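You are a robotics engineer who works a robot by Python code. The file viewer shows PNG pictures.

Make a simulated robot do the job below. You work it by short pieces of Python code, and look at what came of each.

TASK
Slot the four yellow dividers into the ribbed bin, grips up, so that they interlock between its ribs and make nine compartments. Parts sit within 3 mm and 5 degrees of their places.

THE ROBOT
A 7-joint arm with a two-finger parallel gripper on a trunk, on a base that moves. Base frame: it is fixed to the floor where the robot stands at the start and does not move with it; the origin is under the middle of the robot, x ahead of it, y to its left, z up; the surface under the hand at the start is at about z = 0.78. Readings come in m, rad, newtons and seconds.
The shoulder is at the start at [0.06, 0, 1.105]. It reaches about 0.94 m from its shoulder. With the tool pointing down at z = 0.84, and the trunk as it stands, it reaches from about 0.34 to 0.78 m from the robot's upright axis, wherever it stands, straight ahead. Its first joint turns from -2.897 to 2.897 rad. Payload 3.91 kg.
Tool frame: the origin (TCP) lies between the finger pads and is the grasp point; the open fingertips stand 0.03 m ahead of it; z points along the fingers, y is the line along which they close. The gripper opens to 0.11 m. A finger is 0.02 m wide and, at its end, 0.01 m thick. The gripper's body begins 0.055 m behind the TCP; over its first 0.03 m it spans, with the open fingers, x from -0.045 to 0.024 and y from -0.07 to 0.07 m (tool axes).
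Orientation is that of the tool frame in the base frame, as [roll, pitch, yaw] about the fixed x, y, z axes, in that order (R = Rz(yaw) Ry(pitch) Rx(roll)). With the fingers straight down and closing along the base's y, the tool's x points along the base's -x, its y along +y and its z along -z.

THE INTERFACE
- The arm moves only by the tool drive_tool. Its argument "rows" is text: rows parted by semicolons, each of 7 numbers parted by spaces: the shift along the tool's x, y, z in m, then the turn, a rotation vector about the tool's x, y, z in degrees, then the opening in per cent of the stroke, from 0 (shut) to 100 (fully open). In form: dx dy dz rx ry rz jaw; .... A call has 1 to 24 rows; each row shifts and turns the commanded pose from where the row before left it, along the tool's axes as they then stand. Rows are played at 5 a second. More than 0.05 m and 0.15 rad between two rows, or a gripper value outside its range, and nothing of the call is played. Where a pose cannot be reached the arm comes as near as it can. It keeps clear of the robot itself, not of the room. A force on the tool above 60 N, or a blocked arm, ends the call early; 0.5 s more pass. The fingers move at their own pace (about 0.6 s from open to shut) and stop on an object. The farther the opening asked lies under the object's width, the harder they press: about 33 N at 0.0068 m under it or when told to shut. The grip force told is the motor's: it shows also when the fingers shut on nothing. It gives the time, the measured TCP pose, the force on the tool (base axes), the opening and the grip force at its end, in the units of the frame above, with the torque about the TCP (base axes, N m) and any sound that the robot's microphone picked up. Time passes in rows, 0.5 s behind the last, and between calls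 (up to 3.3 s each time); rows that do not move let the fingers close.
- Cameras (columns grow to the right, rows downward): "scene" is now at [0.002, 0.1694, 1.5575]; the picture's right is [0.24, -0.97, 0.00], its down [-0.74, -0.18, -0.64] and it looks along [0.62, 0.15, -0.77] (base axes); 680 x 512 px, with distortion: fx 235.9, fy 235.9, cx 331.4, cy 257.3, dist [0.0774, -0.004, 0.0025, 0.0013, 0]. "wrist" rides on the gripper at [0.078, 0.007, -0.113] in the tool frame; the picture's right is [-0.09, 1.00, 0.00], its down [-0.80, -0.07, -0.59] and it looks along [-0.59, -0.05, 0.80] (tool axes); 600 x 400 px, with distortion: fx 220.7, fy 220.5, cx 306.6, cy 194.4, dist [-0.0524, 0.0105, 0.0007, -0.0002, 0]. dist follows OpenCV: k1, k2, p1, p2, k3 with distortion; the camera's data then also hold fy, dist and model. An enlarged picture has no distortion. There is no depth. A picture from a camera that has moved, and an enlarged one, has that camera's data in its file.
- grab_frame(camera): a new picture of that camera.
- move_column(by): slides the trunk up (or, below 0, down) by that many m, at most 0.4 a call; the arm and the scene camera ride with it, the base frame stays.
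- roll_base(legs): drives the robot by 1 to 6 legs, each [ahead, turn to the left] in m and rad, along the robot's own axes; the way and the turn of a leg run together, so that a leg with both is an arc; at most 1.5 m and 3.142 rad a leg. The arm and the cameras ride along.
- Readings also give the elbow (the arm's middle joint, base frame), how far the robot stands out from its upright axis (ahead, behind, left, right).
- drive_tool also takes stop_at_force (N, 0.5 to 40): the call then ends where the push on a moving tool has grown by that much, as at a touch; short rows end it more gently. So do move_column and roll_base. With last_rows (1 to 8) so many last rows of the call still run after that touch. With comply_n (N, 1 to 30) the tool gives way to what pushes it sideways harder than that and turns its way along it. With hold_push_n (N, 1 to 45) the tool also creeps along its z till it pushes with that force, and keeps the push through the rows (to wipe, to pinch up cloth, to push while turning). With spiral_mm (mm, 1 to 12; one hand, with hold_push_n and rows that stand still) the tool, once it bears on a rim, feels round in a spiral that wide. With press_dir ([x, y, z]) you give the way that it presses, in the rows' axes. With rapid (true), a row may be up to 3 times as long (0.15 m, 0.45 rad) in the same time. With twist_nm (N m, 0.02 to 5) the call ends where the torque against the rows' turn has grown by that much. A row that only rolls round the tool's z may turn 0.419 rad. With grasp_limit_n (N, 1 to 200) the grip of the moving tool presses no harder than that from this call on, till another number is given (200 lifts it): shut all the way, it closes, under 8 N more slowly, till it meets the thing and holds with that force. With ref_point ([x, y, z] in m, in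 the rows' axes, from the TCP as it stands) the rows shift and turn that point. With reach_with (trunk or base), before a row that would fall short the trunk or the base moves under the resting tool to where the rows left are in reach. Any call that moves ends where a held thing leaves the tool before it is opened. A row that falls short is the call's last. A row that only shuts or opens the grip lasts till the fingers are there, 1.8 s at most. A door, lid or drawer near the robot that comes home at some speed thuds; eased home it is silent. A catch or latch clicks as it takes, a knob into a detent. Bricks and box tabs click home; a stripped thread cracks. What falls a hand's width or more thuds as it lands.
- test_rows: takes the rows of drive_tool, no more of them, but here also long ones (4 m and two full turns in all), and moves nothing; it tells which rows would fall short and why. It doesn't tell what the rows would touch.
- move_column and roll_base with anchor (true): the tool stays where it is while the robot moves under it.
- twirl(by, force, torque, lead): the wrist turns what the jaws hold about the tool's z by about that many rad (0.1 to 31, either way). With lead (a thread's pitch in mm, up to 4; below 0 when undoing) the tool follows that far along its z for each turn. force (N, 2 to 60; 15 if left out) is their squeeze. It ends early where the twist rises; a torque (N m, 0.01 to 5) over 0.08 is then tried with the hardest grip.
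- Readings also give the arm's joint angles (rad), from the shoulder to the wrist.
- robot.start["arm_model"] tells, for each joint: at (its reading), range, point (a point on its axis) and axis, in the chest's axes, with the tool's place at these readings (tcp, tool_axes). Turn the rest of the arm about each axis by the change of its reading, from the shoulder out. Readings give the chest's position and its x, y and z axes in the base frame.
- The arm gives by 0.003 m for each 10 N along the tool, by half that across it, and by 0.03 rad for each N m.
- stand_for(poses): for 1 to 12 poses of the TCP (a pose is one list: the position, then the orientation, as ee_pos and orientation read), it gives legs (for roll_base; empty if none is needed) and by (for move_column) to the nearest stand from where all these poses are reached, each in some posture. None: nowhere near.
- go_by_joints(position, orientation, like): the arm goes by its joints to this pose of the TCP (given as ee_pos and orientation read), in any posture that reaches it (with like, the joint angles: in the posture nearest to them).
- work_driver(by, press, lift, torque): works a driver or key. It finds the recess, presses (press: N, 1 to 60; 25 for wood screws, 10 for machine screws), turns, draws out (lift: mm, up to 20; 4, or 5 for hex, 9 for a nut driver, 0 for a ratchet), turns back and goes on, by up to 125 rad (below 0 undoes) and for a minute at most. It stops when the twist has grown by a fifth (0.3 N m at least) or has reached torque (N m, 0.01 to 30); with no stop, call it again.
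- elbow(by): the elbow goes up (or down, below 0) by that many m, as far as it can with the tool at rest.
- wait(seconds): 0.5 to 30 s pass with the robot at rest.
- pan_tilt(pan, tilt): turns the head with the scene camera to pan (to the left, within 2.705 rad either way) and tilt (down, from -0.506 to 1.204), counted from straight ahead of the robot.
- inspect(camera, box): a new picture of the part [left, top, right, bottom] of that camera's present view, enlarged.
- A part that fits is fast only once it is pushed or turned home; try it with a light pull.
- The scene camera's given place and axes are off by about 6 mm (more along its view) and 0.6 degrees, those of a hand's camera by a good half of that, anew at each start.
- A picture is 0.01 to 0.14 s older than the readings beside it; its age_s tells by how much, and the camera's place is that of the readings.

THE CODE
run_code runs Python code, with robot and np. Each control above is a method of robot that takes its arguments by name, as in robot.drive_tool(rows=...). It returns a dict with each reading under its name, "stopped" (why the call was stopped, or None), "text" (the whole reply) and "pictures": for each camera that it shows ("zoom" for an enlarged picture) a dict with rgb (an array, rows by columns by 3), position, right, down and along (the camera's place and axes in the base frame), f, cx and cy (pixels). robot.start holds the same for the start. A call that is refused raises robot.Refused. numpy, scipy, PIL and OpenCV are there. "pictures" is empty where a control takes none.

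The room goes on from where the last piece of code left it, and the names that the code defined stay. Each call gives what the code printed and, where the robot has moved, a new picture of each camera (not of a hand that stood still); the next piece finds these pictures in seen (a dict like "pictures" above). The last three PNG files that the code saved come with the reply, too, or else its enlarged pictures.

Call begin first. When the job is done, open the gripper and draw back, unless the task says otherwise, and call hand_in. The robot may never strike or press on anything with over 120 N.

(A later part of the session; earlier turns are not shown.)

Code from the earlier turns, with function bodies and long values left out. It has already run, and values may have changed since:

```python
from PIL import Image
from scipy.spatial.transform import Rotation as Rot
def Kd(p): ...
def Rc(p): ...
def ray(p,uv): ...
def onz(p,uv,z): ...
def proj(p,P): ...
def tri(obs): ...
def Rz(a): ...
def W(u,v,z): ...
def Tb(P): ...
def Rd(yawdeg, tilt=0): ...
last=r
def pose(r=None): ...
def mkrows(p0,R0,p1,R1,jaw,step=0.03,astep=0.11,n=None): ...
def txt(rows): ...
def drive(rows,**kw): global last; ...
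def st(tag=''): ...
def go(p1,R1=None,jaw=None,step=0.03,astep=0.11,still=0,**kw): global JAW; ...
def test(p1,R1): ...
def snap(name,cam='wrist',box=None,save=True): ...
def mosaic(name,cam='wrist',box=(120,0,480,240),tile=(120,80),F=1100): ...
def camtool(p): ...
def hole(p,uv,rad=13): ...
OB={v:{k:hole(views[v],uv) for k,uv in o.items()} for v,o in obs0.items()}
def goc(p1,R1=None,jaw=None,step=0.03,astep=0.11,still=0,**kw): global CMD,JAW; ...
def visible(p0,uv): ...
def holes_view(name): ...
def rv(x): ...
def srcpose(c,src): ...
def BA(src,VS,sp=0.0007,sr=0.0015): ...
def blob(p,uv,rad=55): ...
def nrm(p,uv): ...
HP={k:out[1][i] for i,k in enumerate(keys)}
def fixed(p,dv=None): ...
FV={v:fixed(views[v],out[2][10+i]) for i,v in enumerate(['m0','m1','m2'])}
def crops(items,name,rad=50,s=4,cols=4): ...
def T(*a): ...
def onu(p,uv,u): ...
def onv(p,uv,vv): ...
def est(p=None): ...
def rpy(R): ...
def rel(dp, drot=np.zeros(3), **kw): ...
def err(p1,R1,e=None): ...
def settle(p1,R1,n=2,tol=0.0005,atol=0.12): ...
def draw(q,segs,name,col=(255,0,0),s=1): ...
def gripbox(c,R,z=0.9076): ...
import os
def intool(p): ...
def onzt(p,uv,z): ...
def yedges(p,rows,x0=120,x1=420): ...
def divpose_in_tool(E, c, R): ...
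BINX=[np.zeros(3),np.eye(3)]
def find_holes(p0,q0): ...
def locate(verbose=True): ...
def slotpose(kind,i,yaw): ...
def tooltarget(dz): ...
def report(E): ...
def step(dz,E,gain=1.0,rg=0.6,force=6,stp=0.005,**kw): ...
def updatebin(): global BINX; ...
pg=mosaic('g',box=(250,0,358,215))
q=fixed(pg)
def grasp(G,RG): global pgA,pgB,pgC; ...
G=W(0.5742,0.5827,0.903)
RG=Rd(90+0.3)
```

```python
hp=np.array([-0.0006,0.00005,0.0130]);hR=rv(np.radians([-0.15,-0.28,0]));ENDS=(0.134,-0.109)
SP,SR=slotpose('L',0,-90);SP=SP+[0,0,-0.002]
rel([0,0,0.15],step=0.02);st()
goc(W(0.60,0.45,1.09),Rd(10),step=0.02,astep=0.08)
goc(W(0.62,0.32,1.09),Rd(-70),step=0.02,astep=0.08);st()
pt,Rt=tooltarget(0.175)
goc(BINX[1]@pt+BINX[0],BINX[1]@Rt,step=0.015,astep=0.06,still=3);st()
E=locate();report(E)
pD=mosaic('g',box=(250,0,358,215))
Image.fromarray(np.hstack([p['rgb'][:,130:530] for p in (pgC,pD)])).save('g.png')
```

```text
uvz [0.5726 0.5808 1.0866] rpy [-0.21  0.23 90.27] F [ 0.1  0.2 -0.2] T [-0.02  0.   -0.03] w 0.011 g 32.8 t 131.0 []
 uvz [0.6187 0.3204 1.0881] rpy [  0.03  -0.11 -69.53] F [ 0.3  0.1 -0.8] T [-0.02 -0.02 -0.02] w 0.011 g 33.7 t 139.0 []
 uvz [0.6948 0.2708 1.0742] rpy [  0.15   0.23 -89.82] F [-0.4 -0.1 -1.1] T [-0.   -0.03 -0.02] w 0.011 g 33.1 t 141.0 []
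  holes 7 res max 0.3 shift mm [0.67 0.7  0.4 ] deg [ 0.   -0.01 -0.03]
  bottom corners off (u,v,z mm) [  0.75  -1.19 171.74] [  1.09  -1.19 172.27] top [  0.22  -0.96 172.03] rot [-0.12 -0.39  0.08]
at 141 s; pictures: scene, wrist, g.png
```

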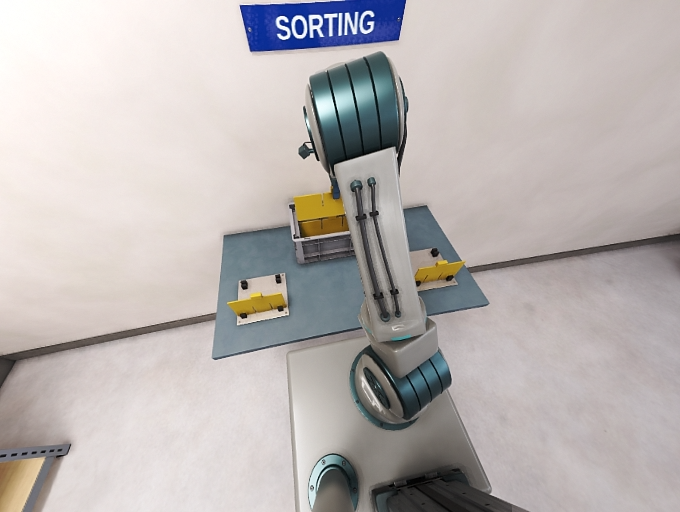

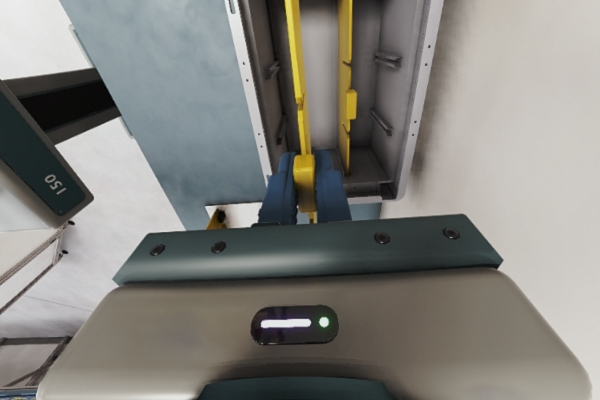

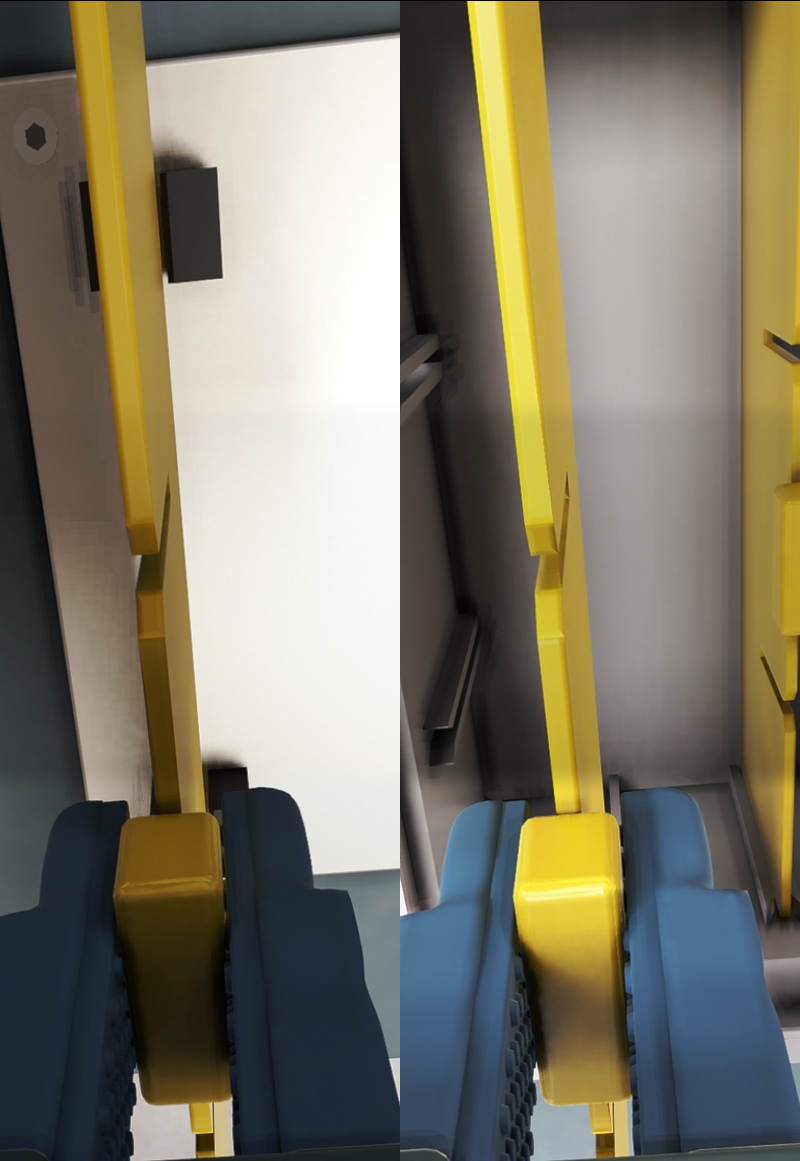

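```python
for dz in (0.152,0.140,0.133,0.122,0.114,0.105,0.094):
    E=step(dz,E,gain=0.7,rg=0.4,stp=0.003,force=5)
    if last['stopped']: break
p=snap('s','scene',box=[275,185,360,249])
```

```text
dz 0.152 uvz [0.6936 0.2739 1.0547] rpy [ -0.32   0.17 -89.64] F [-0.3 -0.2 -0.8] T [-0.02 -0.02 -0.02] w 0.011 g 33.4 t 143.2 []
  holes 6 res max 0.2 shift mm [ 0.18 -1.13 -0.18] deg [ 0.    0.   -0.05]
  bottom corners off (u,v,z mm) [ -1.59   0.29 152.69] [ -1.03   0.29 152.82] top [ -1.11   0.34 152.76] rot [-0.03  0.09  0.13]
dz 0.140 uvz [0.6958 0.2755 1.0432] rpy [ -0.32   0.17 -89.64] F [ 0.   0.8 -1.6] T [0.   0.03 0.01] w 0.011 g 33.0 t 145.0 []
  holes 6 res max 0.1 shift mm [ 0.43 -0.9  -0.68] deg [ 0.    0.   -0.09]
  bottom corners off (u,v,z mm) [  0.17   0.53 140.36] [  0.75   0.53 140.59] top [  0.65   0.63 140.49] rot [-0.06  0.08  0.14]
dz 0.133 uvz [0.6963 0.2726 1.0342] rpy [ -0.32   0.17 -89.64] F [-0.4 -0.  -1. ] T [-0.02 -0.03  0.02] w 0.011 g 33.4 t 146.4 []
  holes 7 res max 0.1 shift mm [-0.14 -0.45 -0.09] deg [ 0.   -0.   -0.11]
  bottom corners off (u,v,z mm) [  0.1   -0.17 132.22] [  0.66  -0.17 132.35] top [  0.6   -0.11 132.29] rot [-0.03  0.1   0.13]
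dz 0.122 uvz [0.6953 0.2727 1.0241] rpy [ -0.32   0.17 -89.64] F [ 0.4 -0.6 -1.1] T [-0.01  0.    0.02] w 0.011 g 32.8 t 148.0 []
  holes 7 res max 0.2 shift mm [ 0.42 -0.51 -0.1 ] deg [ 0.   -0.   -0.15]
  bottom corners off (u,v,z mm) [ -0.83  -0.46 121.84] [ -0.3   -0.46 121.86] top [ -0.31  -0.45 121.86] rot [-0.01  0.12  0.13]
dz 0.114 uvz [0.695  0.2721 1.0161] rpy [ -0.32   0.17 -89.64] F [-0.5  0.7 -0.4] T [-0.02  0.02 -0.02] w 0.011 g 33.2 t 149.4 []
  holes 8 res max 0.2 shift mm [ 0.43 -0.32  0.03] deg [ 0.01  0.   -0.08]
  bottom corners off (u,v,z mm) [ -0.44  -1.06 113.9 ] [  0.12  -1.06 114.19] top [  0.02  -0.93 114.06] rot [-0.07  0.08  0.13]
dz 0.105 uvz [0.6957 0.2729 1.0059] rpy [ -0.26   0.63 -89.64] F [-1.2 -0.6 -0.9] T [-0.03  0.    0.  ] w 0.011 g 33.1 t 151.0 []
  holes 8 res max 0.2 shift mm [-0.22 -0.81  0.11] deg [ 0.    0.   -0.07]
  bottom corners off (u,v,z mm) [  0.21   0.12 104.92] [  0.88   0.13 103.33] top [  0.58  -0.56 104.05] rot [0.37 0.   0.16]
dz 0.094 uvz [0.6948 0.2725 0.9966] rpy [ -0.15   0.34 -89.87] F [ 0.4 -0.3 -1.5] T [-0.06 -0.05  0.  ] w 0.011 g 33.3 t 152.6 []
  holes 8 res max 0.2 shift mm [ 0.77 -0.38 -0.78] deg [0.   0.   0.01]
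  bottom corners off (u,v,z mm) [-0.39  0.09 94.14] [ 0.15  0.1  93.86] top [-0.1  -0.03 93.99] rot [ 0.07 -0.01  0.13]
at 153 s; pictures: scene, wrist, s.png
```

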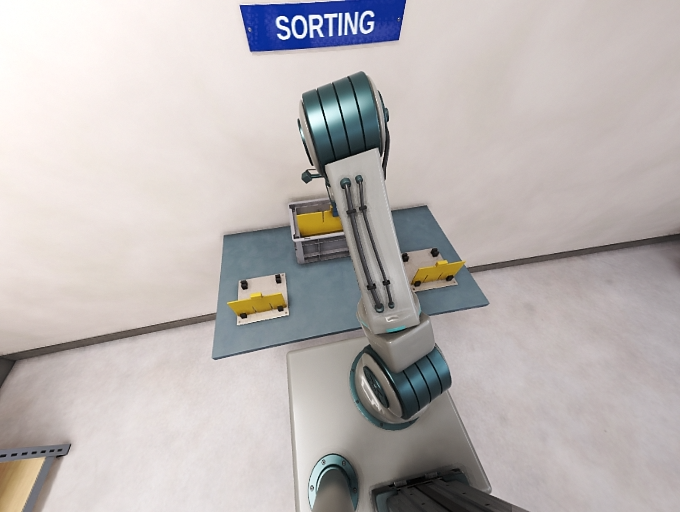

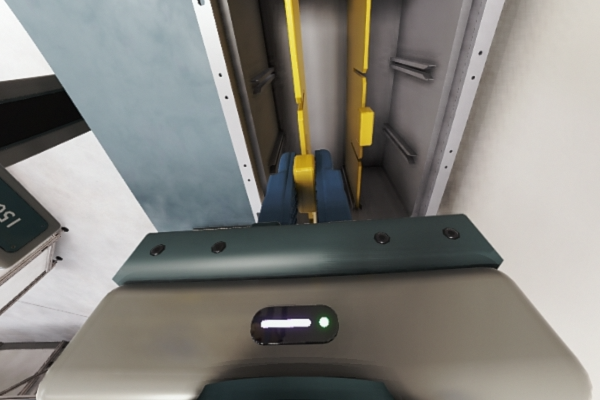

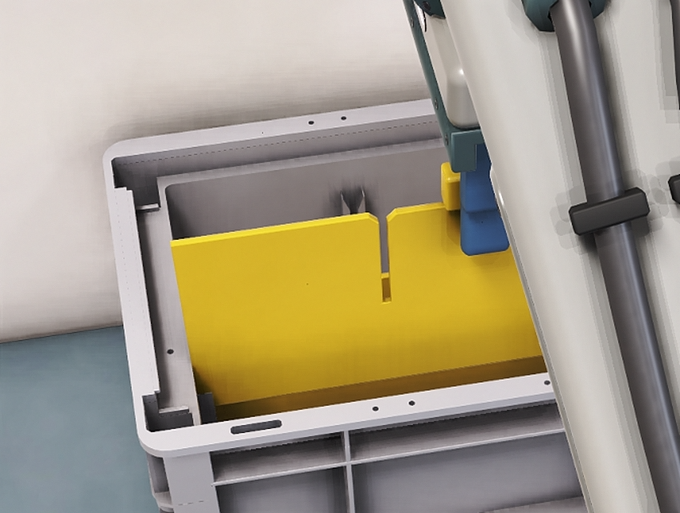

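```python
for dz in (0.075,0.055,0.035,0.018,0.004):
    E=step(dz,E,gain=0.5,rg=0.3,stp=0.004,force=7)
    if last['stopped']: break
else:
    rel([0,0,-0.009],step=0.001,stop_at_force=5);st()
    E=locate();report(E)
p=snap('s','scene',box=[275,185,360,249])
```

```text
dz 0.075 uvz [0.6962 0.2741 0.9772] rpy [ -0.26   0.34 -89.7 ] F [ 1.1 -0.5 -0.4] T [-0.03 -0.02 -0.03] w 0.011 g 32.9 t 154.4 []
  holes 8 res max 0.3 shift mm [ 0.31 -1.23  0.26] deg [ 0.   -0.02 -0.04]
  bottom corners off (u,v,z mm) [-0.36  0.11 75.46] [ 0.13  0.11 74.87] top [-0.03 -0.15 75.13] rot [0.14 0.03 0.12]
dz 0.055 uvz [0.6953 0.2744 0.9589] rpy [ -0.26   0.34 -89.7 ] F [ 0.2 -0.7  0.3] T [-0.08  0.01  0.01] w 0.011 g 32.7 t 156.4 []
  holes 8 res max 0.5 shift mm [ 0.37 -1.81 -0.84] deg [ 0.02 -0.03 -0.09]
  bottom corners off (u,v,z mm) [-0.28  0.1  55.93] [ 0.35  0.1  55.63] top [ 0.12 -0.03 55.77] rot [0.07 0.03 0.15]
dz 0.035 uvz [0.6962 0.2739 0.9368] rpy [ -0.15   0.34 -89.99] F [-0.2 -0.4 -0.9] T [-0.04  0.03  0.01] w 0.011 g 32.8 t 158.4 []
  holes 6 res max 0.6 shift mm [-0.74 -1.07 -0.06] deg [ 0.01 -0.01  0.  ]
  bottom corners off (u,v,z mm) [ 0.52 -0.09 34.97] [ 0.66 -0.09 34.6 ] top [ 0.4  -0.25 34.77] rot [ 0.09 -0.11  0.03]
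dz 0.018 uvz [0.6959 0.2745 0.9205] rpy [ -0.15   0.34 -89.99] F [ 0.1 -1.6 -0.1] T [-0.09  0.02 -0.02] w 0.011 g 33.0 t 160.2 []
  holes 3 res max 0.0 shift mm [ 0.54 -1.74 -0.75] deg [0.   0.   0.04]
  bottom corners off (u,v,z mm) [ 0.85  0.08 18.25] [ 0.75  0.08 18.01] top [ 0.66 -0.02 18.12] rot [ 0.06 -0.07 -0.02]
dz 0.004 uvz [0.6948 0.2769 0.9067] rpy [ -0.15   0.34 -89.99] F [ 0.2 -0.2 -1.1] T [-0.05 -0.02 -0.04] w 0.011 g 32.8 t 161.8 []
  holes 2 res max 0.2 shift mm [ 0.22 -3.41 -0.52] deg [ 0.   -0.    0.02]
  bottom corners off (u,v,z mm) [-0.28  0.02  4.52] [-0.25  0.02  4.34] top [-0.48 -0.06  4.42] rot [ 0.04 -0.12  0.01]
STOPPED stopped in row 7: the force on the tool changed by as much as was asked; the commanded pose now lies on the row's line, as far along as the tool got
 uvz [0.6949 0.2741 0.902 ] rpy [ -0.15   0.34 -89.99] F [1.6 0.  1. ] T [-0.17  0.08 -0.04] w 0.011 g 33.3 t 163.7 []
  holes 2 res max 0.1 shift mm [ 0.06 -1.55 -0.19] deg [ 0.   -0.    0.04]
  bottom corners off (u,v,z mm) [-0.26 -0.1   0.07] [-0.14 -0.1  -0.22] top [-0.39 -0.22 -0.09] rot [ 0.07 -0.11  0.03]
at 164 s; pictures: scene, wrist, s.png
```

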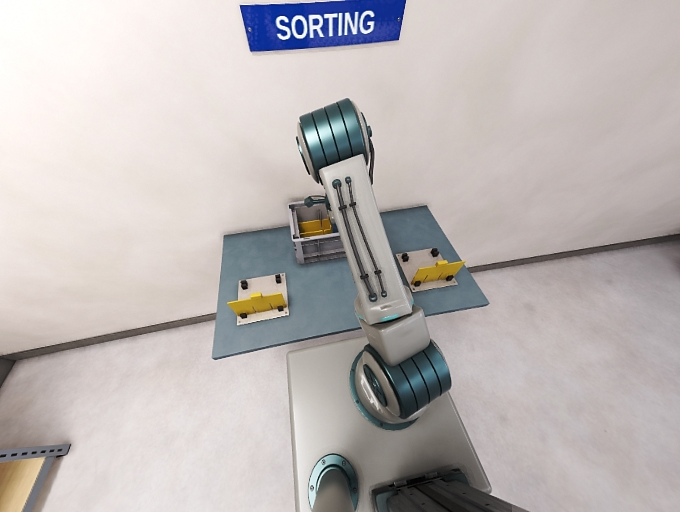

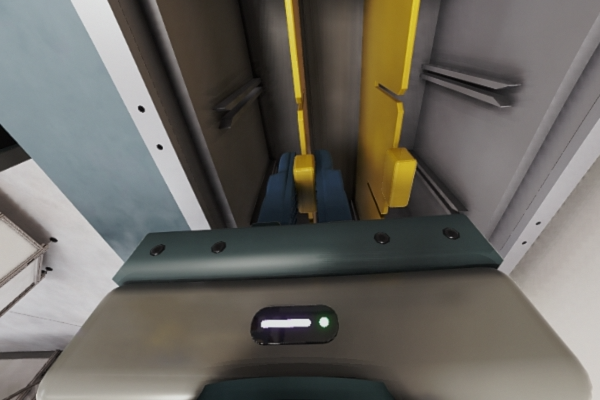

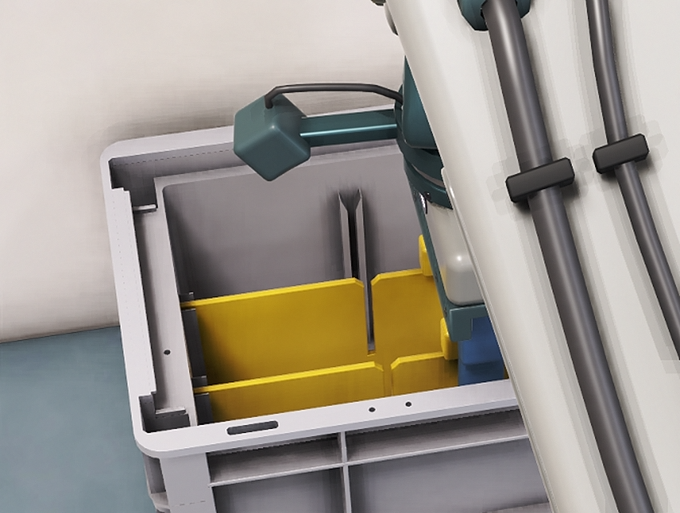

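```python
rel([0,0,0],jaw=26,still=3);st()
rel([0,0,0.06],step=0.01,stop_at_force=6);st()
goc(W(0.71,0.275,1.06),Rd(-45,5));goc(W(0.73,0.28,1.08),Rd(0,10),jaw=100,still=3);st()
E=updatebin()
p=mosaic('a',box=(170,30,460,220),F=800)
```

```text
uvz [0.695  0.2742 0.9019] rpy [ -0.15   0.34 -89.99] F [-0.1 -0.2 -0.6] T [0.02 0.04 0.01] w 0.0283 g 0.0 t 164.9 []
 uvz [0.6919 0.2759 0.9626] rpy [ -0.03   0.34 -89.99] F [-0.1  0.2  0. ] T [-0.05  0.01 -0.04] w 0.0283 g 0.0 t 167.7 []
 uvz [0.7301 0.2806 1.0818] rpy [-0.32  9.85 -0.08] F [0.2 0.1 0.1] T [ 0.01 -0.01  0.02] w 0.11 g 0.1 t 172.0 []
  holes 4 res max 0.1 shift mm [ 0.53 -1.7  -0.23] deg [-0. -0. -0.]
bin moved [0.75 2.25 0.  ] yaw -0.03
at 172 s; pictures: scene, wrist, a.png
```

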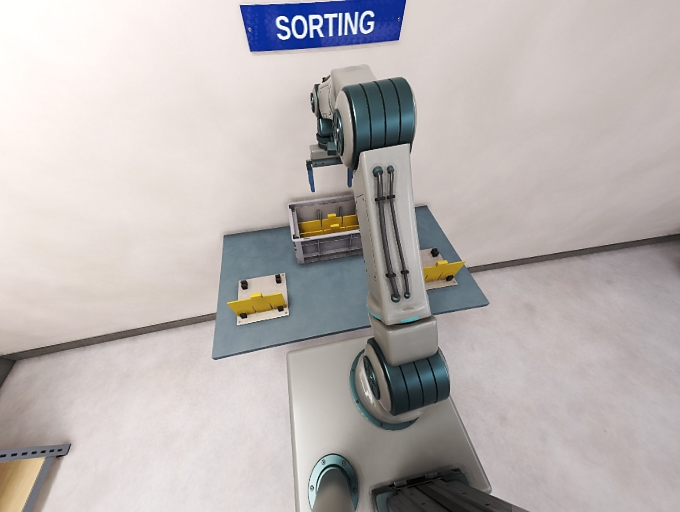

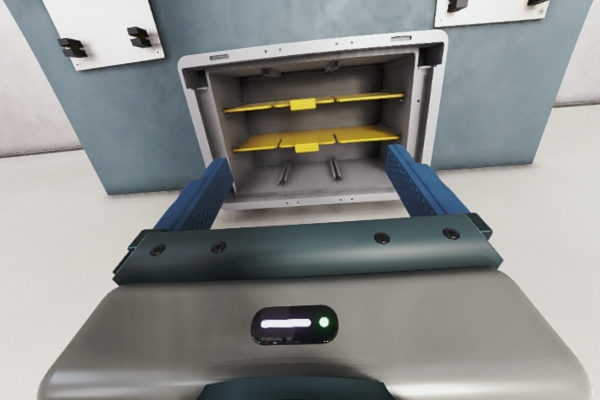

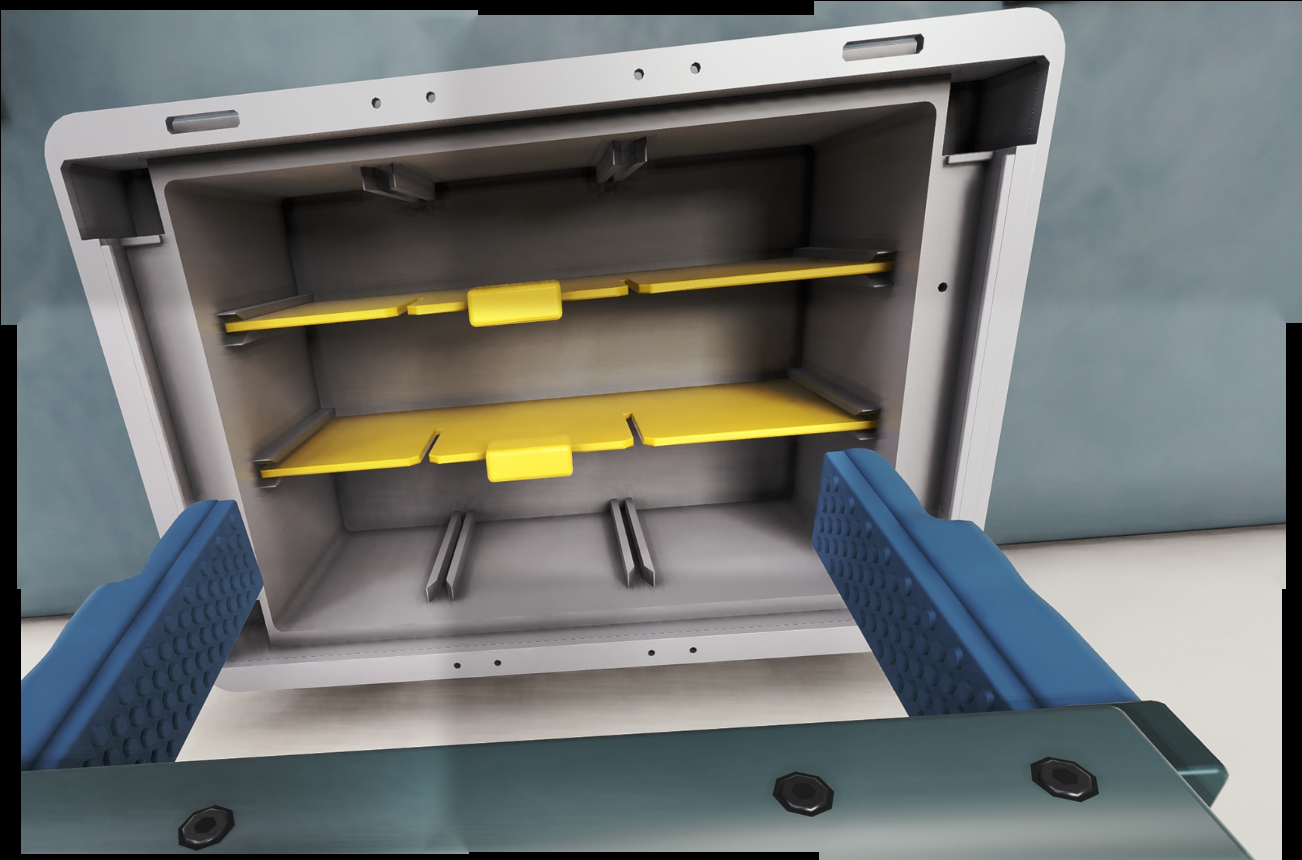

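```python
G=W(0.4635,0.5626,0.903);RG=Rd(90+0.25)
goc(W(0.56,0.50,1.05),Rd(60,0),jaw=32);goc(G+[0,0,0.09],RG);goc(G+[0,0,0.05],RG,step=0.015,still=3);st();print(last['joint angles'])
pg=mosaic('g',box=(250,0,358,215));q=fixed(pg)
draw(q,gripbox(G,RG,0.909),'g')
for y,a,b in yedges(pg,[200,300,400,600,950,1000]): print(y,a,b,Tb(onz(q,(a,y),0.8913)),Tb(onz(q,(b,y),0.785)))
```

```text
uvz [0.4645 0.564  0.9554] rpy [-0.44  0.17 90.16] F [0.3 0.2 0.5] T [ 0.01 -0.01  0.03] w 0.0349 g 0.0 t 177.4 []
[-0.503, 0.468, 0.346, 2.114, -0.286, 0.6, -0.518]
200 189.5 331.5 [0.4735 0.4856 0.8913] [0.4549 0.4864 0.785 ]
300 259.5 299.5 [0.4658 0.4971 0.8913] [0.4631 0.5031 0.785 ]
400 270.5 306.5 [0.4656 0.509  0.8913] [0.4632 0.5221 0.785 ]
600 291.5 324.5 [0.4652 0.5364 0.8913] [0.4625 0.5661 0.785 ]
950 325.5 350.5 [0.4649 0.6011 0.8913] [0.4626 0.6699 0.785 ]
1000 330.5 351.5 [0.4648 0.6127 0.8913] [0.4635 0.6885 0.785 ]
at 177 s; pictures: scene, wrist, g.png
```

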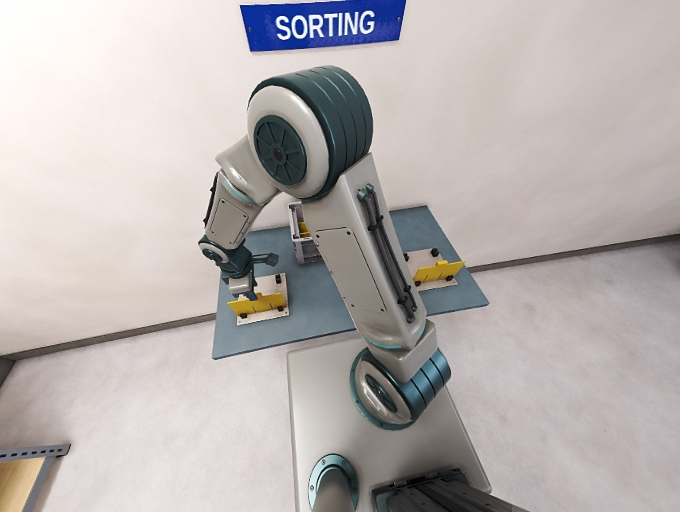

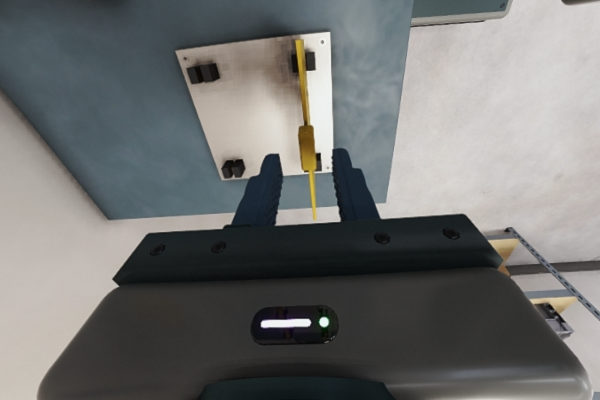

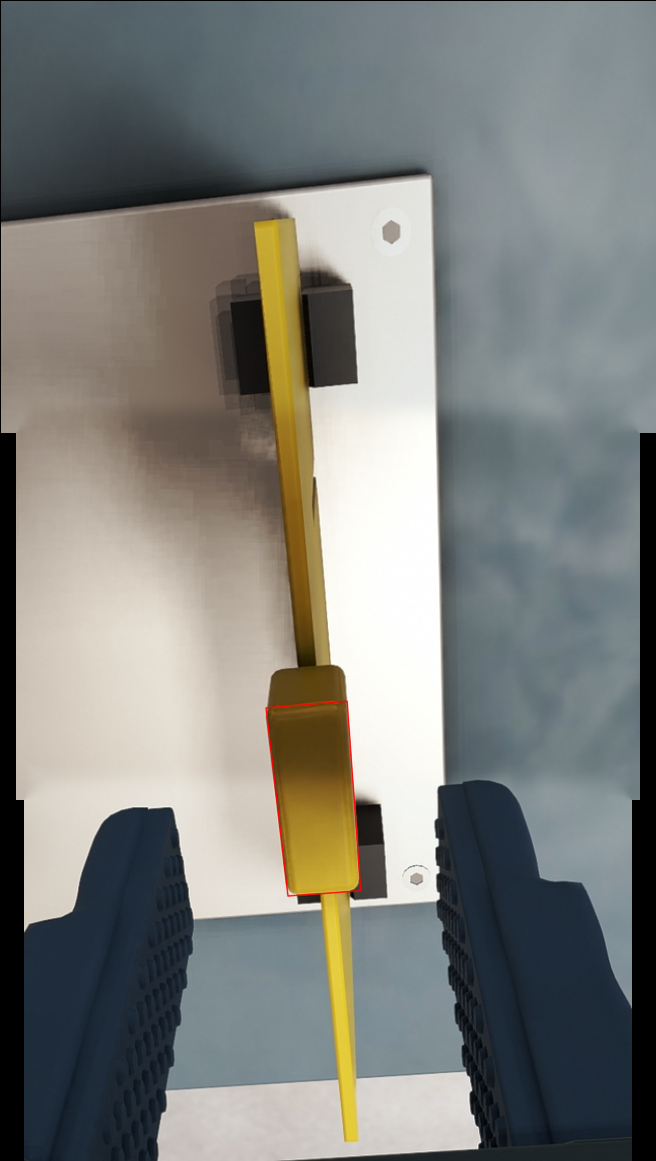

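```python
print(Tb(onz(q,(265,221),0.8913)),Tb(onz(q,(351,1141),0.8913)))
G=W(0.4636,0.5626,0.903);RG=Rd(90+0.35)
grasp(G,RG)
for y,a,b in yedges(pgC,[300,400,500,600,680,750]):
    print(y,a,b,(onzt(pgC,(a,y),0.0117)*1000).round(2),(onzt(pgC,(b,y),0.118)*1000).round(2))
for p in (pgA,pgB):
    hp,hR=divpose_in_tool(est(p),W(0.4636,0.5626,0.8913),RG);print(hp*1000,np.degrees(Rot.from_matrix(hR).as_rotvec()))
```

```text
[0.4641 0.4886 0.8913] [0.4632 0.6502 0.8913]
 uvz [0.4633 0.563  0.9134] rpy [ 0.15  0.17 89.99] F [-0.  -0.9 -0.4] T [ 0.02  0.03 -0.01] w 0.0349 g 0.0 t 179.6 []
 uvz [0.4645 0.5631 0.9016] rpy [ 0.09 -0.06 90.33] F [-0.5  0.1  0.6] T [0.01 0.03 0.01] w 0.0349 g 0.0 t 180.8 []
  err mm [-0.93  0.35  0.79] deg [-0.08 -0.16 -0.01]
  err mm [-1.22 -0.03 -1.08] deg [-0.06 -0.13  0.04]
closed uvz [0.4652 0.5642 0.9033] rpy [-0.15  0.   90.27] F [-0.3  0.   1.3] T [ 0.02 -0.03  0.  ] w 0.0113 g 32.9 t 183.5 []
lifted uvz [0.463  0.5631 0.9385] rpy [-0.09  0.   90.27] F [-0.8 -1.1 -0.9] T [-0.03 -0.04  0.02] w 0.0113 g 33.2 t 185.7 []
300 228.5 289.5 [68.53 -1.67 11.7 ] [ 62.21   1.27 118.  ]
400 239.5 296.5 [60.2  -1.67 11.7 ] [ 46.73   1.03 118.  ]
500 251.5 304.5 [51.04 -1.57 11.7 ] [ 29.69   0.97 118.  ]
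600 262.5 313.5 [40.93 -1.57 11.7 ] [ 10.86   1.09 118.  ]
680 271.5 319.5 [32.05 -1.54 11.7 ] [ -5.66   0.95 118.  ]
750 279.5 325.5 [23.62 -1.51 11.7 ] [-21.35   0.99 118.  ]
[ 0.034   1.1906 12.7835] [ 0.1316  0.0589 -0.0378]
[ 0.7796  1.3962 12.1409] [-0.1198  0.0653 -0.0548]
at 186 s; pictures: scene, wrist, both.png
```

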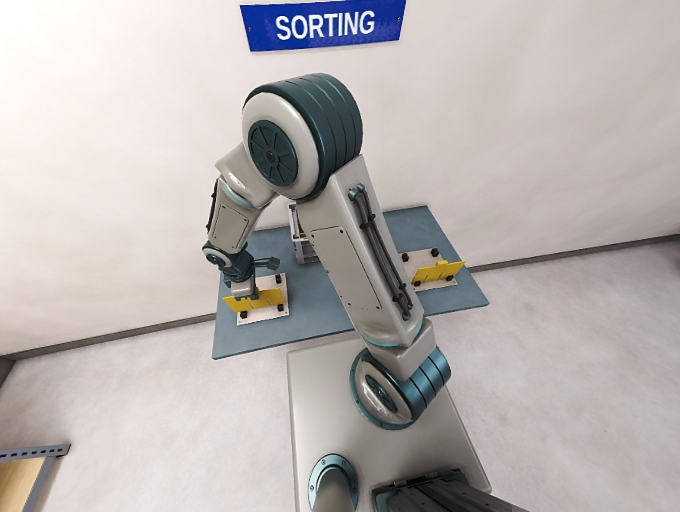

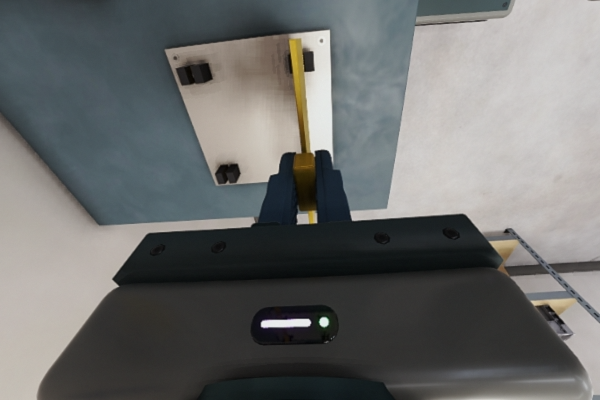

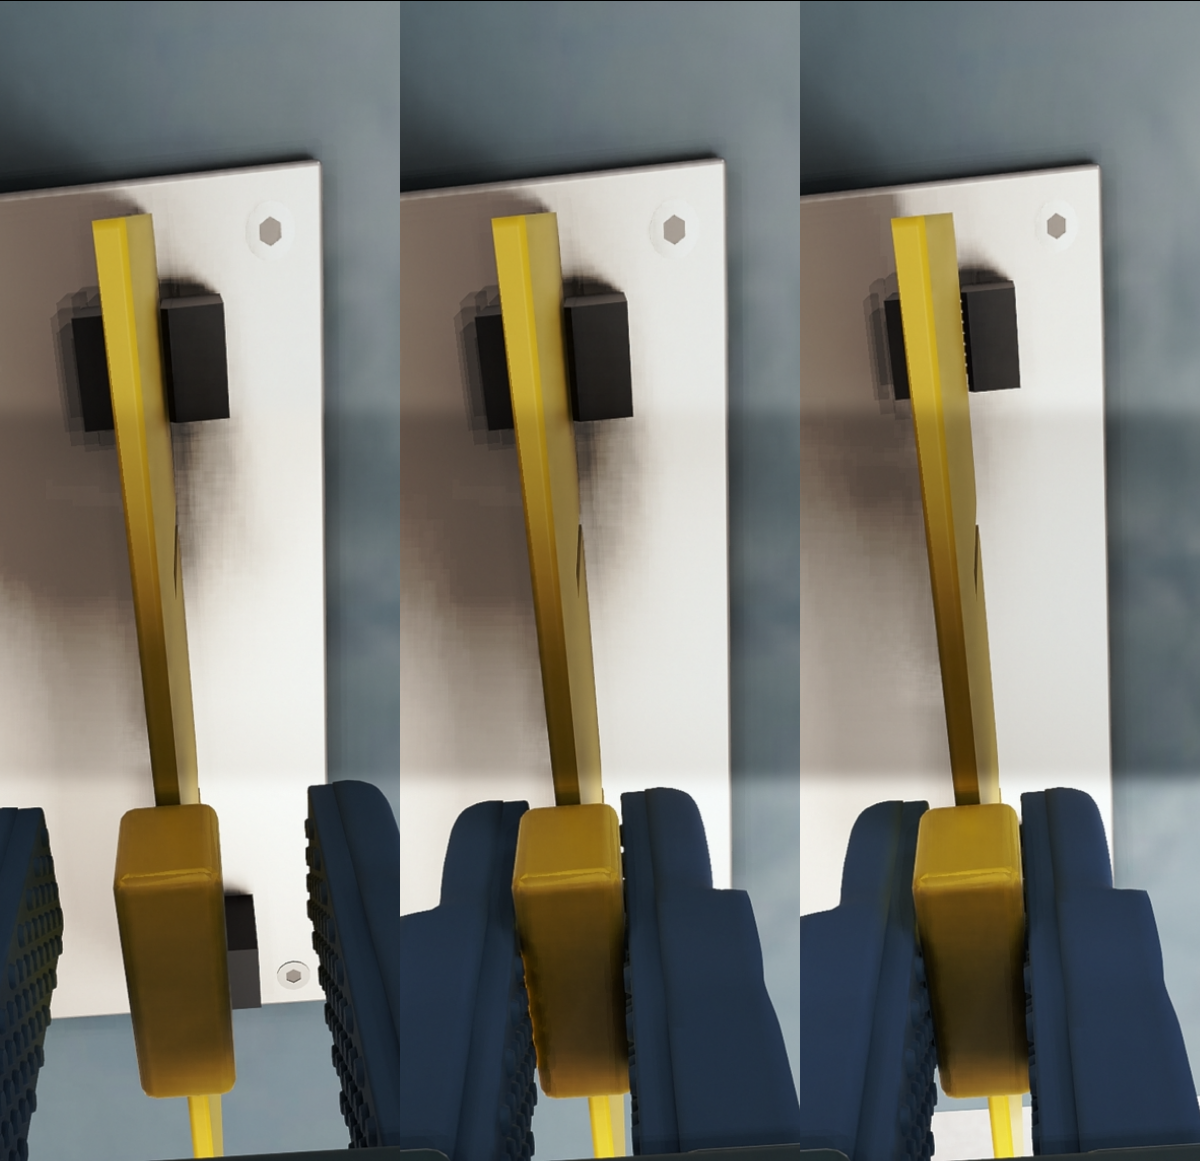

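```python
e_top=onzt(pgC,(235,217),0.0125);e_bot=onzt(pgC,(282,212),0.1145);print(e_top*1000,e_bot*1000,onzt(pgC,(307,525),0.1145)*1000,onzt(pgC,(305,598),0.066)*1000)
hp=np.array([e_top[0]-0.0736,-0.0000,0.0125]);hR=rv(np.radians([0.26,0.06,-0.12]));ENDS=(0.0736,-0.0876);print(hp)
SP,SR=slotpose('S',1,0);SP=SP+[0,0,-0.002]
rel([0,0,0.15],step=0.02);st()
goc(W(0.60,0.40,1.09),Rd(10),step=0.02,astep=0.08)
pt,Rt=tooltarget(0.175)
goc(BINX[1]@pt+BINX[0],BINX[1]@Rt,step=0.015,astep=0.06,still=3);st()
E=locate();report(E)
pD=mosaic('g',box=(250,0,358,215))
Image.fromarray(np.hstack([p['rgb'][:,130:530] for p in (pgC,pD)])).save('g.png')
```

```text
[74.7642 -0.2968 12.5   ] [ 74.7455   1.3243 114.5   ] [ 25.913    1.1405 114.5   ] [25.7554  1.1991 66.    ]
[ 0.0012 -0.      0.0125]
 uvz [0.4632 0.5628 1.0883] rpy [-0.15  0.   90.27] F [-0.3  0.2 -1. ] T [ 0.01 -0.    0.  ] w 0.0113 g 32.7 t 187.8 []
 uvz [0.7244 0.3191 1.0789] rpy [ 0.32 -0.29 -0.14] F [-0.2  1.5  0. ] T [ 0.02  0.01 -0.01] w 0.0113 g 32.9 t 194.7 []
  holes 4 res max 0.1 shift mm [-0.64 -0.92 -0.13] deg [-0.    0.    0.05]
  bottom corners off (u,v,z mm) [  0.52   1.78 177.5 ] [  0.52   1.63 178.26] top [  0.02   1.51 177.85] rot [ 0.11 -0.27 -0.05]
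at 195 s; pictures: scene, wrist, g.png
```

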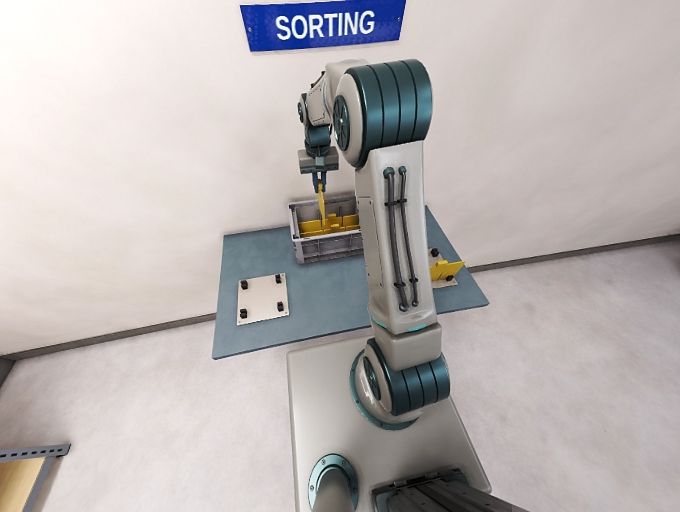

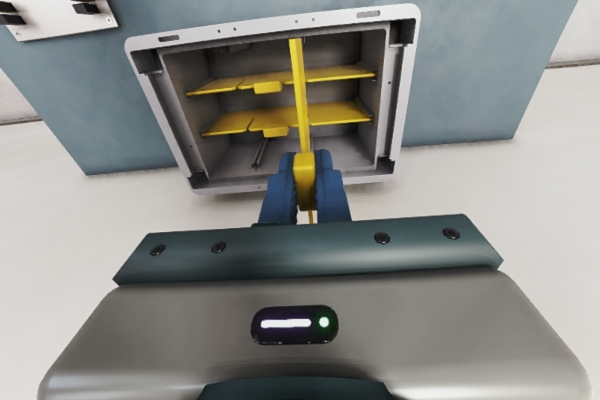

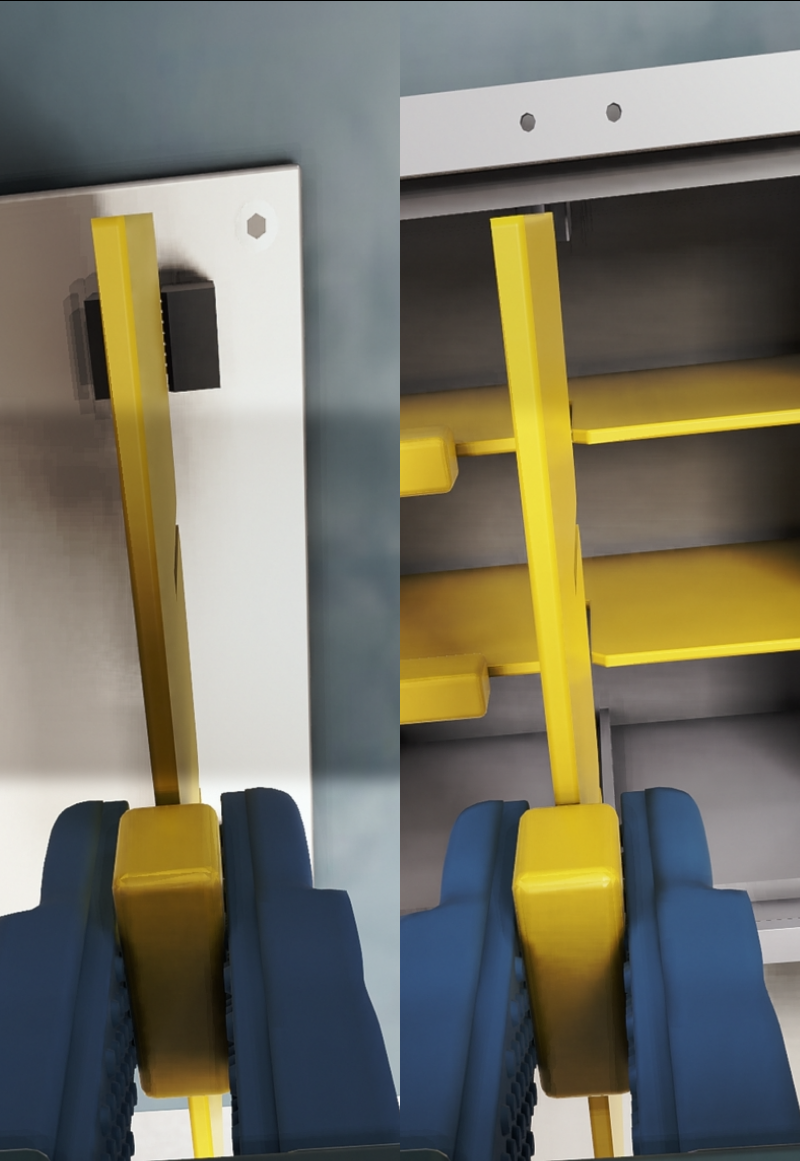

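```python
HP['Lp']=onz(FV['m0'],OB['m0']['Lp'],0.9123);print(Tb(HP['Lp']))
HK=['F1','F2','F3','F4','B1','B2','B3','B4','Lp','Lm']
hp[0]=0.0009
for dz in (0.152,0.140,0.133,0.122,0.114):
    E=step(dz,E,gain=0.7,rg=0.4,stp=0.003,force=5)
    if last['stopped']: break
p=snap('s','scene',box=[285,180,370,244])
p=mosaic('g',box=(250,0,358,215))
```

```text
[0.7002 0.4146 0.9123]
dz 0.152 uvz [0.7225 0.3168 1.0531] rpy [ 0.32 -0.29 -0.14] F [-0.3  0.4 -0.8] T [0. 0. 0.] w 0.0113 g 33.1 t 197.2 []
  holes 6 res max 0.2 shift mm [ 1.29 -0.43 -0.09] deg [ 0.   -0.    0.05]
  bottom corners off (u,v,z mm) [  1.68  -0.41 151.14] [  1.68  -0.46 151.81] top [  1.25  -0.57 151.44] rot [ 0.07 -0.24 -0.02]
dz 0.140 uvz [0.7219 0.3167 1.0423] rpy [ 0.32 -0.29 -0.14] F [-0.9  0.  -0.6] T [-0.03 -0.02 -0.02] w 0.0113 g 33.3 t 198.8 []
  holes 6 res max 0.4 shift mm [ 0.7  -0.5  -0.69] deg [-0.02 -0.01  0.06]
  bottom corners off (u,v,z mm) [ -0.28   0.36 139.89] [ -0.28   0.34 140.5 ] top [ -0.68   0.15 140.17] rot [ 0.11 -0.22 -0.01]
dz 0.133 uvz [0.7223 0.3156 1.034 ] rpy [ 0.44  0.23 -0.2 ] F [-1.3  0.  -0.4] T [-0.01  0.   -0.02] w 0.0113 g 33.0 t 200.2 []
  holes 7 res max 0.4 shift mm [ 0.81  0.65 -0.23] deg [-0.    0.    0.08]
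  bottom corners off (u,v,z mm) [ -0.39   0.4  132.87] [ -0.39   0.37 132.17] top [  0.07   0.05 132.55] rot [ 0.19  0.25 -0.01]
dz 0.122 uvz [0.7226 0.3166 1.0223] rpy [ 0.44  0.23 -0.2 ] F [-0.6 -0.4 -0.7] T [ 0.05 -0.01  0.03] w 0.0113 g 32.8 t 201.8 []
  holes 7 res max 0.6 shift mm [ 0.19 -0.69 -0.99] deg [0.   0.01 0.06]
  bottom corners off (u,v,z mm) [ -0.44  -0.46 120.25] [ -0.44  -0.49 119.56] top [  0.02  -0.85 119.93] rot [ 0.2   0.25 -0.01]
dz 0.114 uvz [0.7232 0.3173 1.0159] rpy [-0.32 -0.23 -0.08] F [-1.   0.1 -0.1] T [-0.04  0.03  0.  ] w 0.0113 g 33.4 t 203.0 []
  holes 6 res max 0.4 shift mm [ 0.01 -0.7   0.46] deg [0.03 0.   0.05]
  bottom corners off (u,v,z mm) [  0.5   -1.17 113.91] [  0.5   -1.24 114.33] top [  0.22  -0.31 114.1 ] rot [-0.48 -0.15 -0.02]
at 203 s; pictures: scene, wrist, s.png, g.png
```

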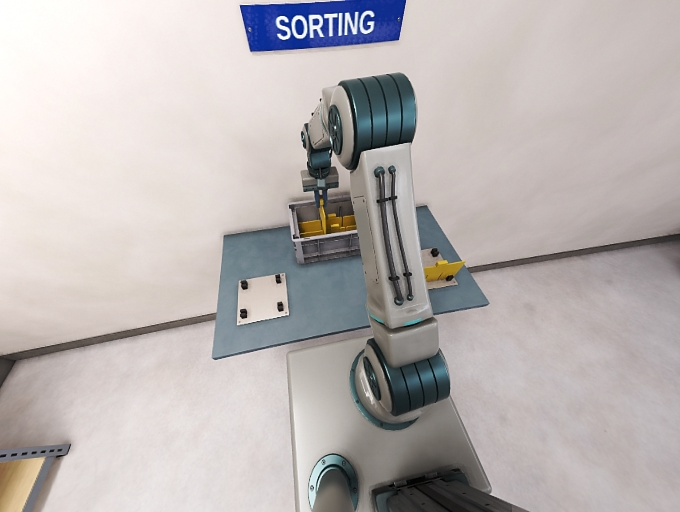

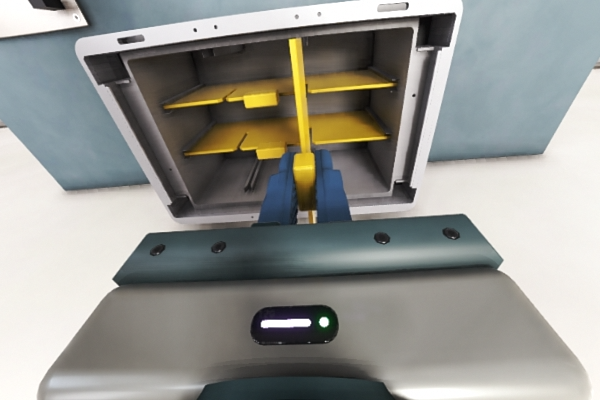

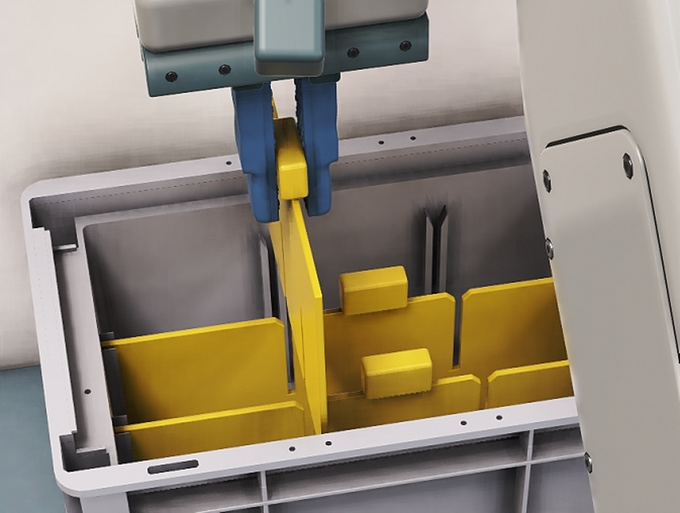

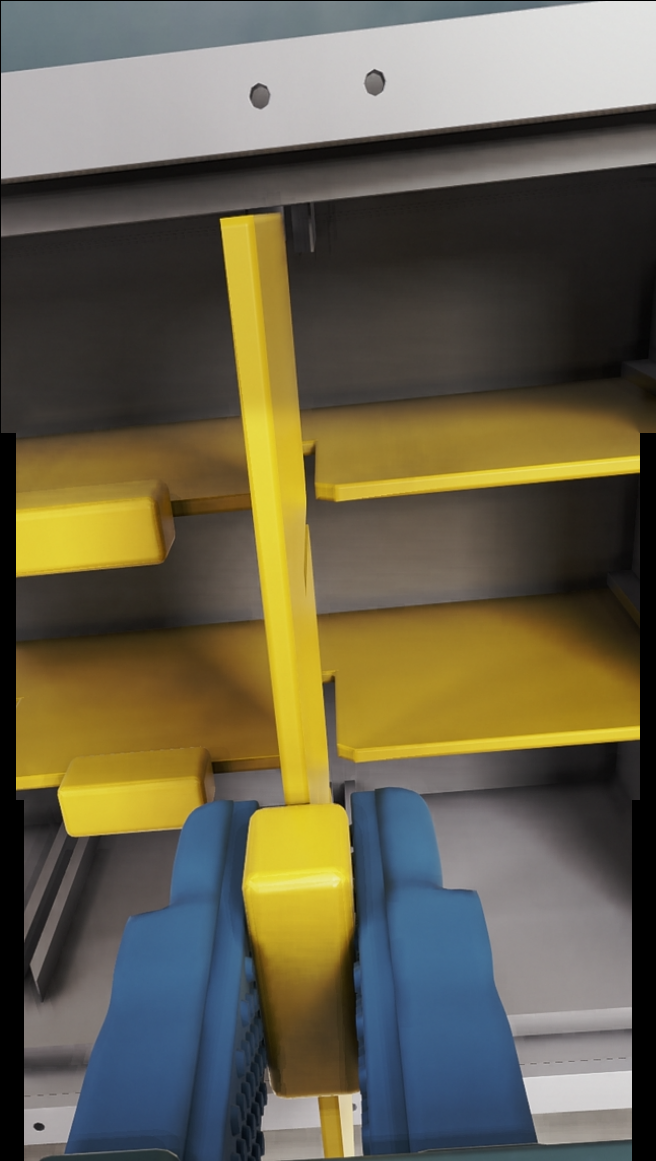

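```python
for dz in (0.106,0.098,0.088,0.072,0.058,0.046,0.032,0.018,0.004):
    E=step(dz,E,gain=0.6,rg=0.35,stp=0.003,force=6)
    if last['stopped']: break
p=snap('s','scene',box=[285,180,370,244])
```

```text
dz 0.106 uvz [0.7221 0.3176 1.0086] rpy [ 0.32 -0.23 -0.14] F [ 0.3  0.9 -0.6] T [-0.05  0.01  0.02] w 0.0113 g 33.3 t 204.4 []
  holes 6 res max 0.3 shift mm [ 0.63 -0.62 -0.03] deg [-0.   -0.01  0.03]
  bottom corners off (u,v,z mm) [  0.5    0.32 106.54] [  0.5    0.25 107.05] top [  0.16   0.17 106.77] rot [ 0.06 -0.18 -0.02]
dz 0.098 uvz [0.7228 0.317  1.0016] rpy [ 0.21  0.11 -0.08] F [ 0.2 -0.6  0. ] T [-0.02  0.01  0.05] w 0.0113 g 32.8 t 206.0 []
  holes 6 res max 0.4 shift mm [-0.    0.47 -0.58] deg [-0.01 -0.01  0.02]
  bottom corners off (u,v,z mm) [-0.49  0.03 99.55] [-0.49  0.19 98.85] top [-0.03  0.11 99.23] rot [-0.01  0.25  0.06]
dz 0.088 uvz [0.7238 0.3168 0.9888] rpy [ 0.21  0.11 -0.08] F [-0.5 -0.1  0.4] T [-0.03 -0.02  0.01] w 0.0113 g 33.4 t 207.6 []
  holes 6 res max 0.3 shift mm [0.11 0.39 0.68] deg [ 0.01 -0.    0.06]
  bottom corners off (u,v,z mm) [-0.14  0.04 88.16] [-0.15  0.16 87.52] top [ 0.27  0.06 87.87] rot [0.02 0.23 0.04]
dz 0.072 uvz [0.7225 0.3177 0.9735] rpy [ 0.21  0.11 -0.08] F [ 0.2 -0.3 -0.4] T [-0.03  0.    0.02] w 0.0113 g 32.7 t 209.6 []
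  holes 6 res max 0.3 shift mm [ 0.51 -0.64 -0.1 ] deg [0.03 0.   0.05]
  bottom corners off (u,v,z mm) [-0.43  0.14 71.83] [-0.43  0.27 71.17] top [ 0.    0.25 71.53] rot [-0.03  0.23  0.05]
dz 0.058 uvz [0.7225 0.3161 0.9595] rpy [ 0.03 -0.06 -0.02] F [ 0.1 -0.8 -0.7] T [-0.   -0.02 -0.01] w 0.0113 g 32.9 t 211.4 []
  holes 5 res max 0.5 shift mm [ 0.18  0.02 -0.1 ] deg [ 0.05 -0.    0.  ]
  bottom corners off (u,v,z mm) [-0.09  0.16 58.12] [-0.09  0.29 57.96] top [ 0.02  0.42 58.05] rot [-0.11  0.06  0.05]
dz 0.046 uvz [0.7221 0.3167 0.9484] rpy [ 0.03 -0.06 -0.02] F [-0.5 -0.1  0. ] T [-0.   -0.02 -0.03] w 0.0113 g 33.1 t 213.2 []
  holes 5 res max 0.4 shift mm [ 1.45  0.38 -0.45] deg [0.06 0.   0.  ]
  bottom corners off (u,v,z mm) [ 0.29  0.17 46.57] [ 0.29  0.31 46.42] top [ 0.39  0.43 46.5 ] rot [-0.11  0.05  0.05]
dz 0.032 uvz [0.7226 0.3174 0.9329] rpy [ 0.15 -0.06 -0.02] F [0.4 0.6 0.1] T [0.02 0.01 0.01] w 0.0113 g 33.0 t 215.3 []
  holes 4 res max 0.1 shift mm [ 0.06 -0.46 -0.68] deg [0.   0.01 0.06]
  bottom corners off (u,v,z mm) [ 0.24 -0.28 30.99] [ 0.24 -0.14 30.94] top [ 0.27 -0.17 30.96] rot [-0.02  0.02  0.05]
dz 0.018 uvz [0.7237 0.3171 0.9195] rpy [ 0.15 -0.06 -0.02] F [-0.2  0.2 -0.5] T [ 0.01 -0.03 -0.04] w 0.0113 g 32.5 t 217.1 []
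  holes 3 res max 0.1 shift mm [ 0.64  0.31 -0.3 ] deg [-0.01  0.    0.  ]
  bottom corners off (u,v,z mm) [ 0.85 -0.22 17.37] [ 0.85 -0.12 17.27] top [ 0.91 -0.11 17.32] rot [-0.04  0.03  0.04]
dz 0.004 uvz [0.7236 0.317  0.9074] rpy [ 0.15 -0.06 -0.02] F [-0.1 -0.4  0.5] T [0.03 0.04 0.02] w 0.0113 g 33.3 t 218.9 []
  holes 3 res max 0.2 shift mm [ 0.28 -0.15 -0.7 ] deg [-0.01  0.    0.02]
  bottom corners off (u,v,z mm) [-0.1   0.18  5.53] [-0.1   0.32  5.46] top [-0.05  0.33  5.5 ] rot [-0.05  0.02  0.05]
at 219 s; pictures: scene, wrist, s.png
```

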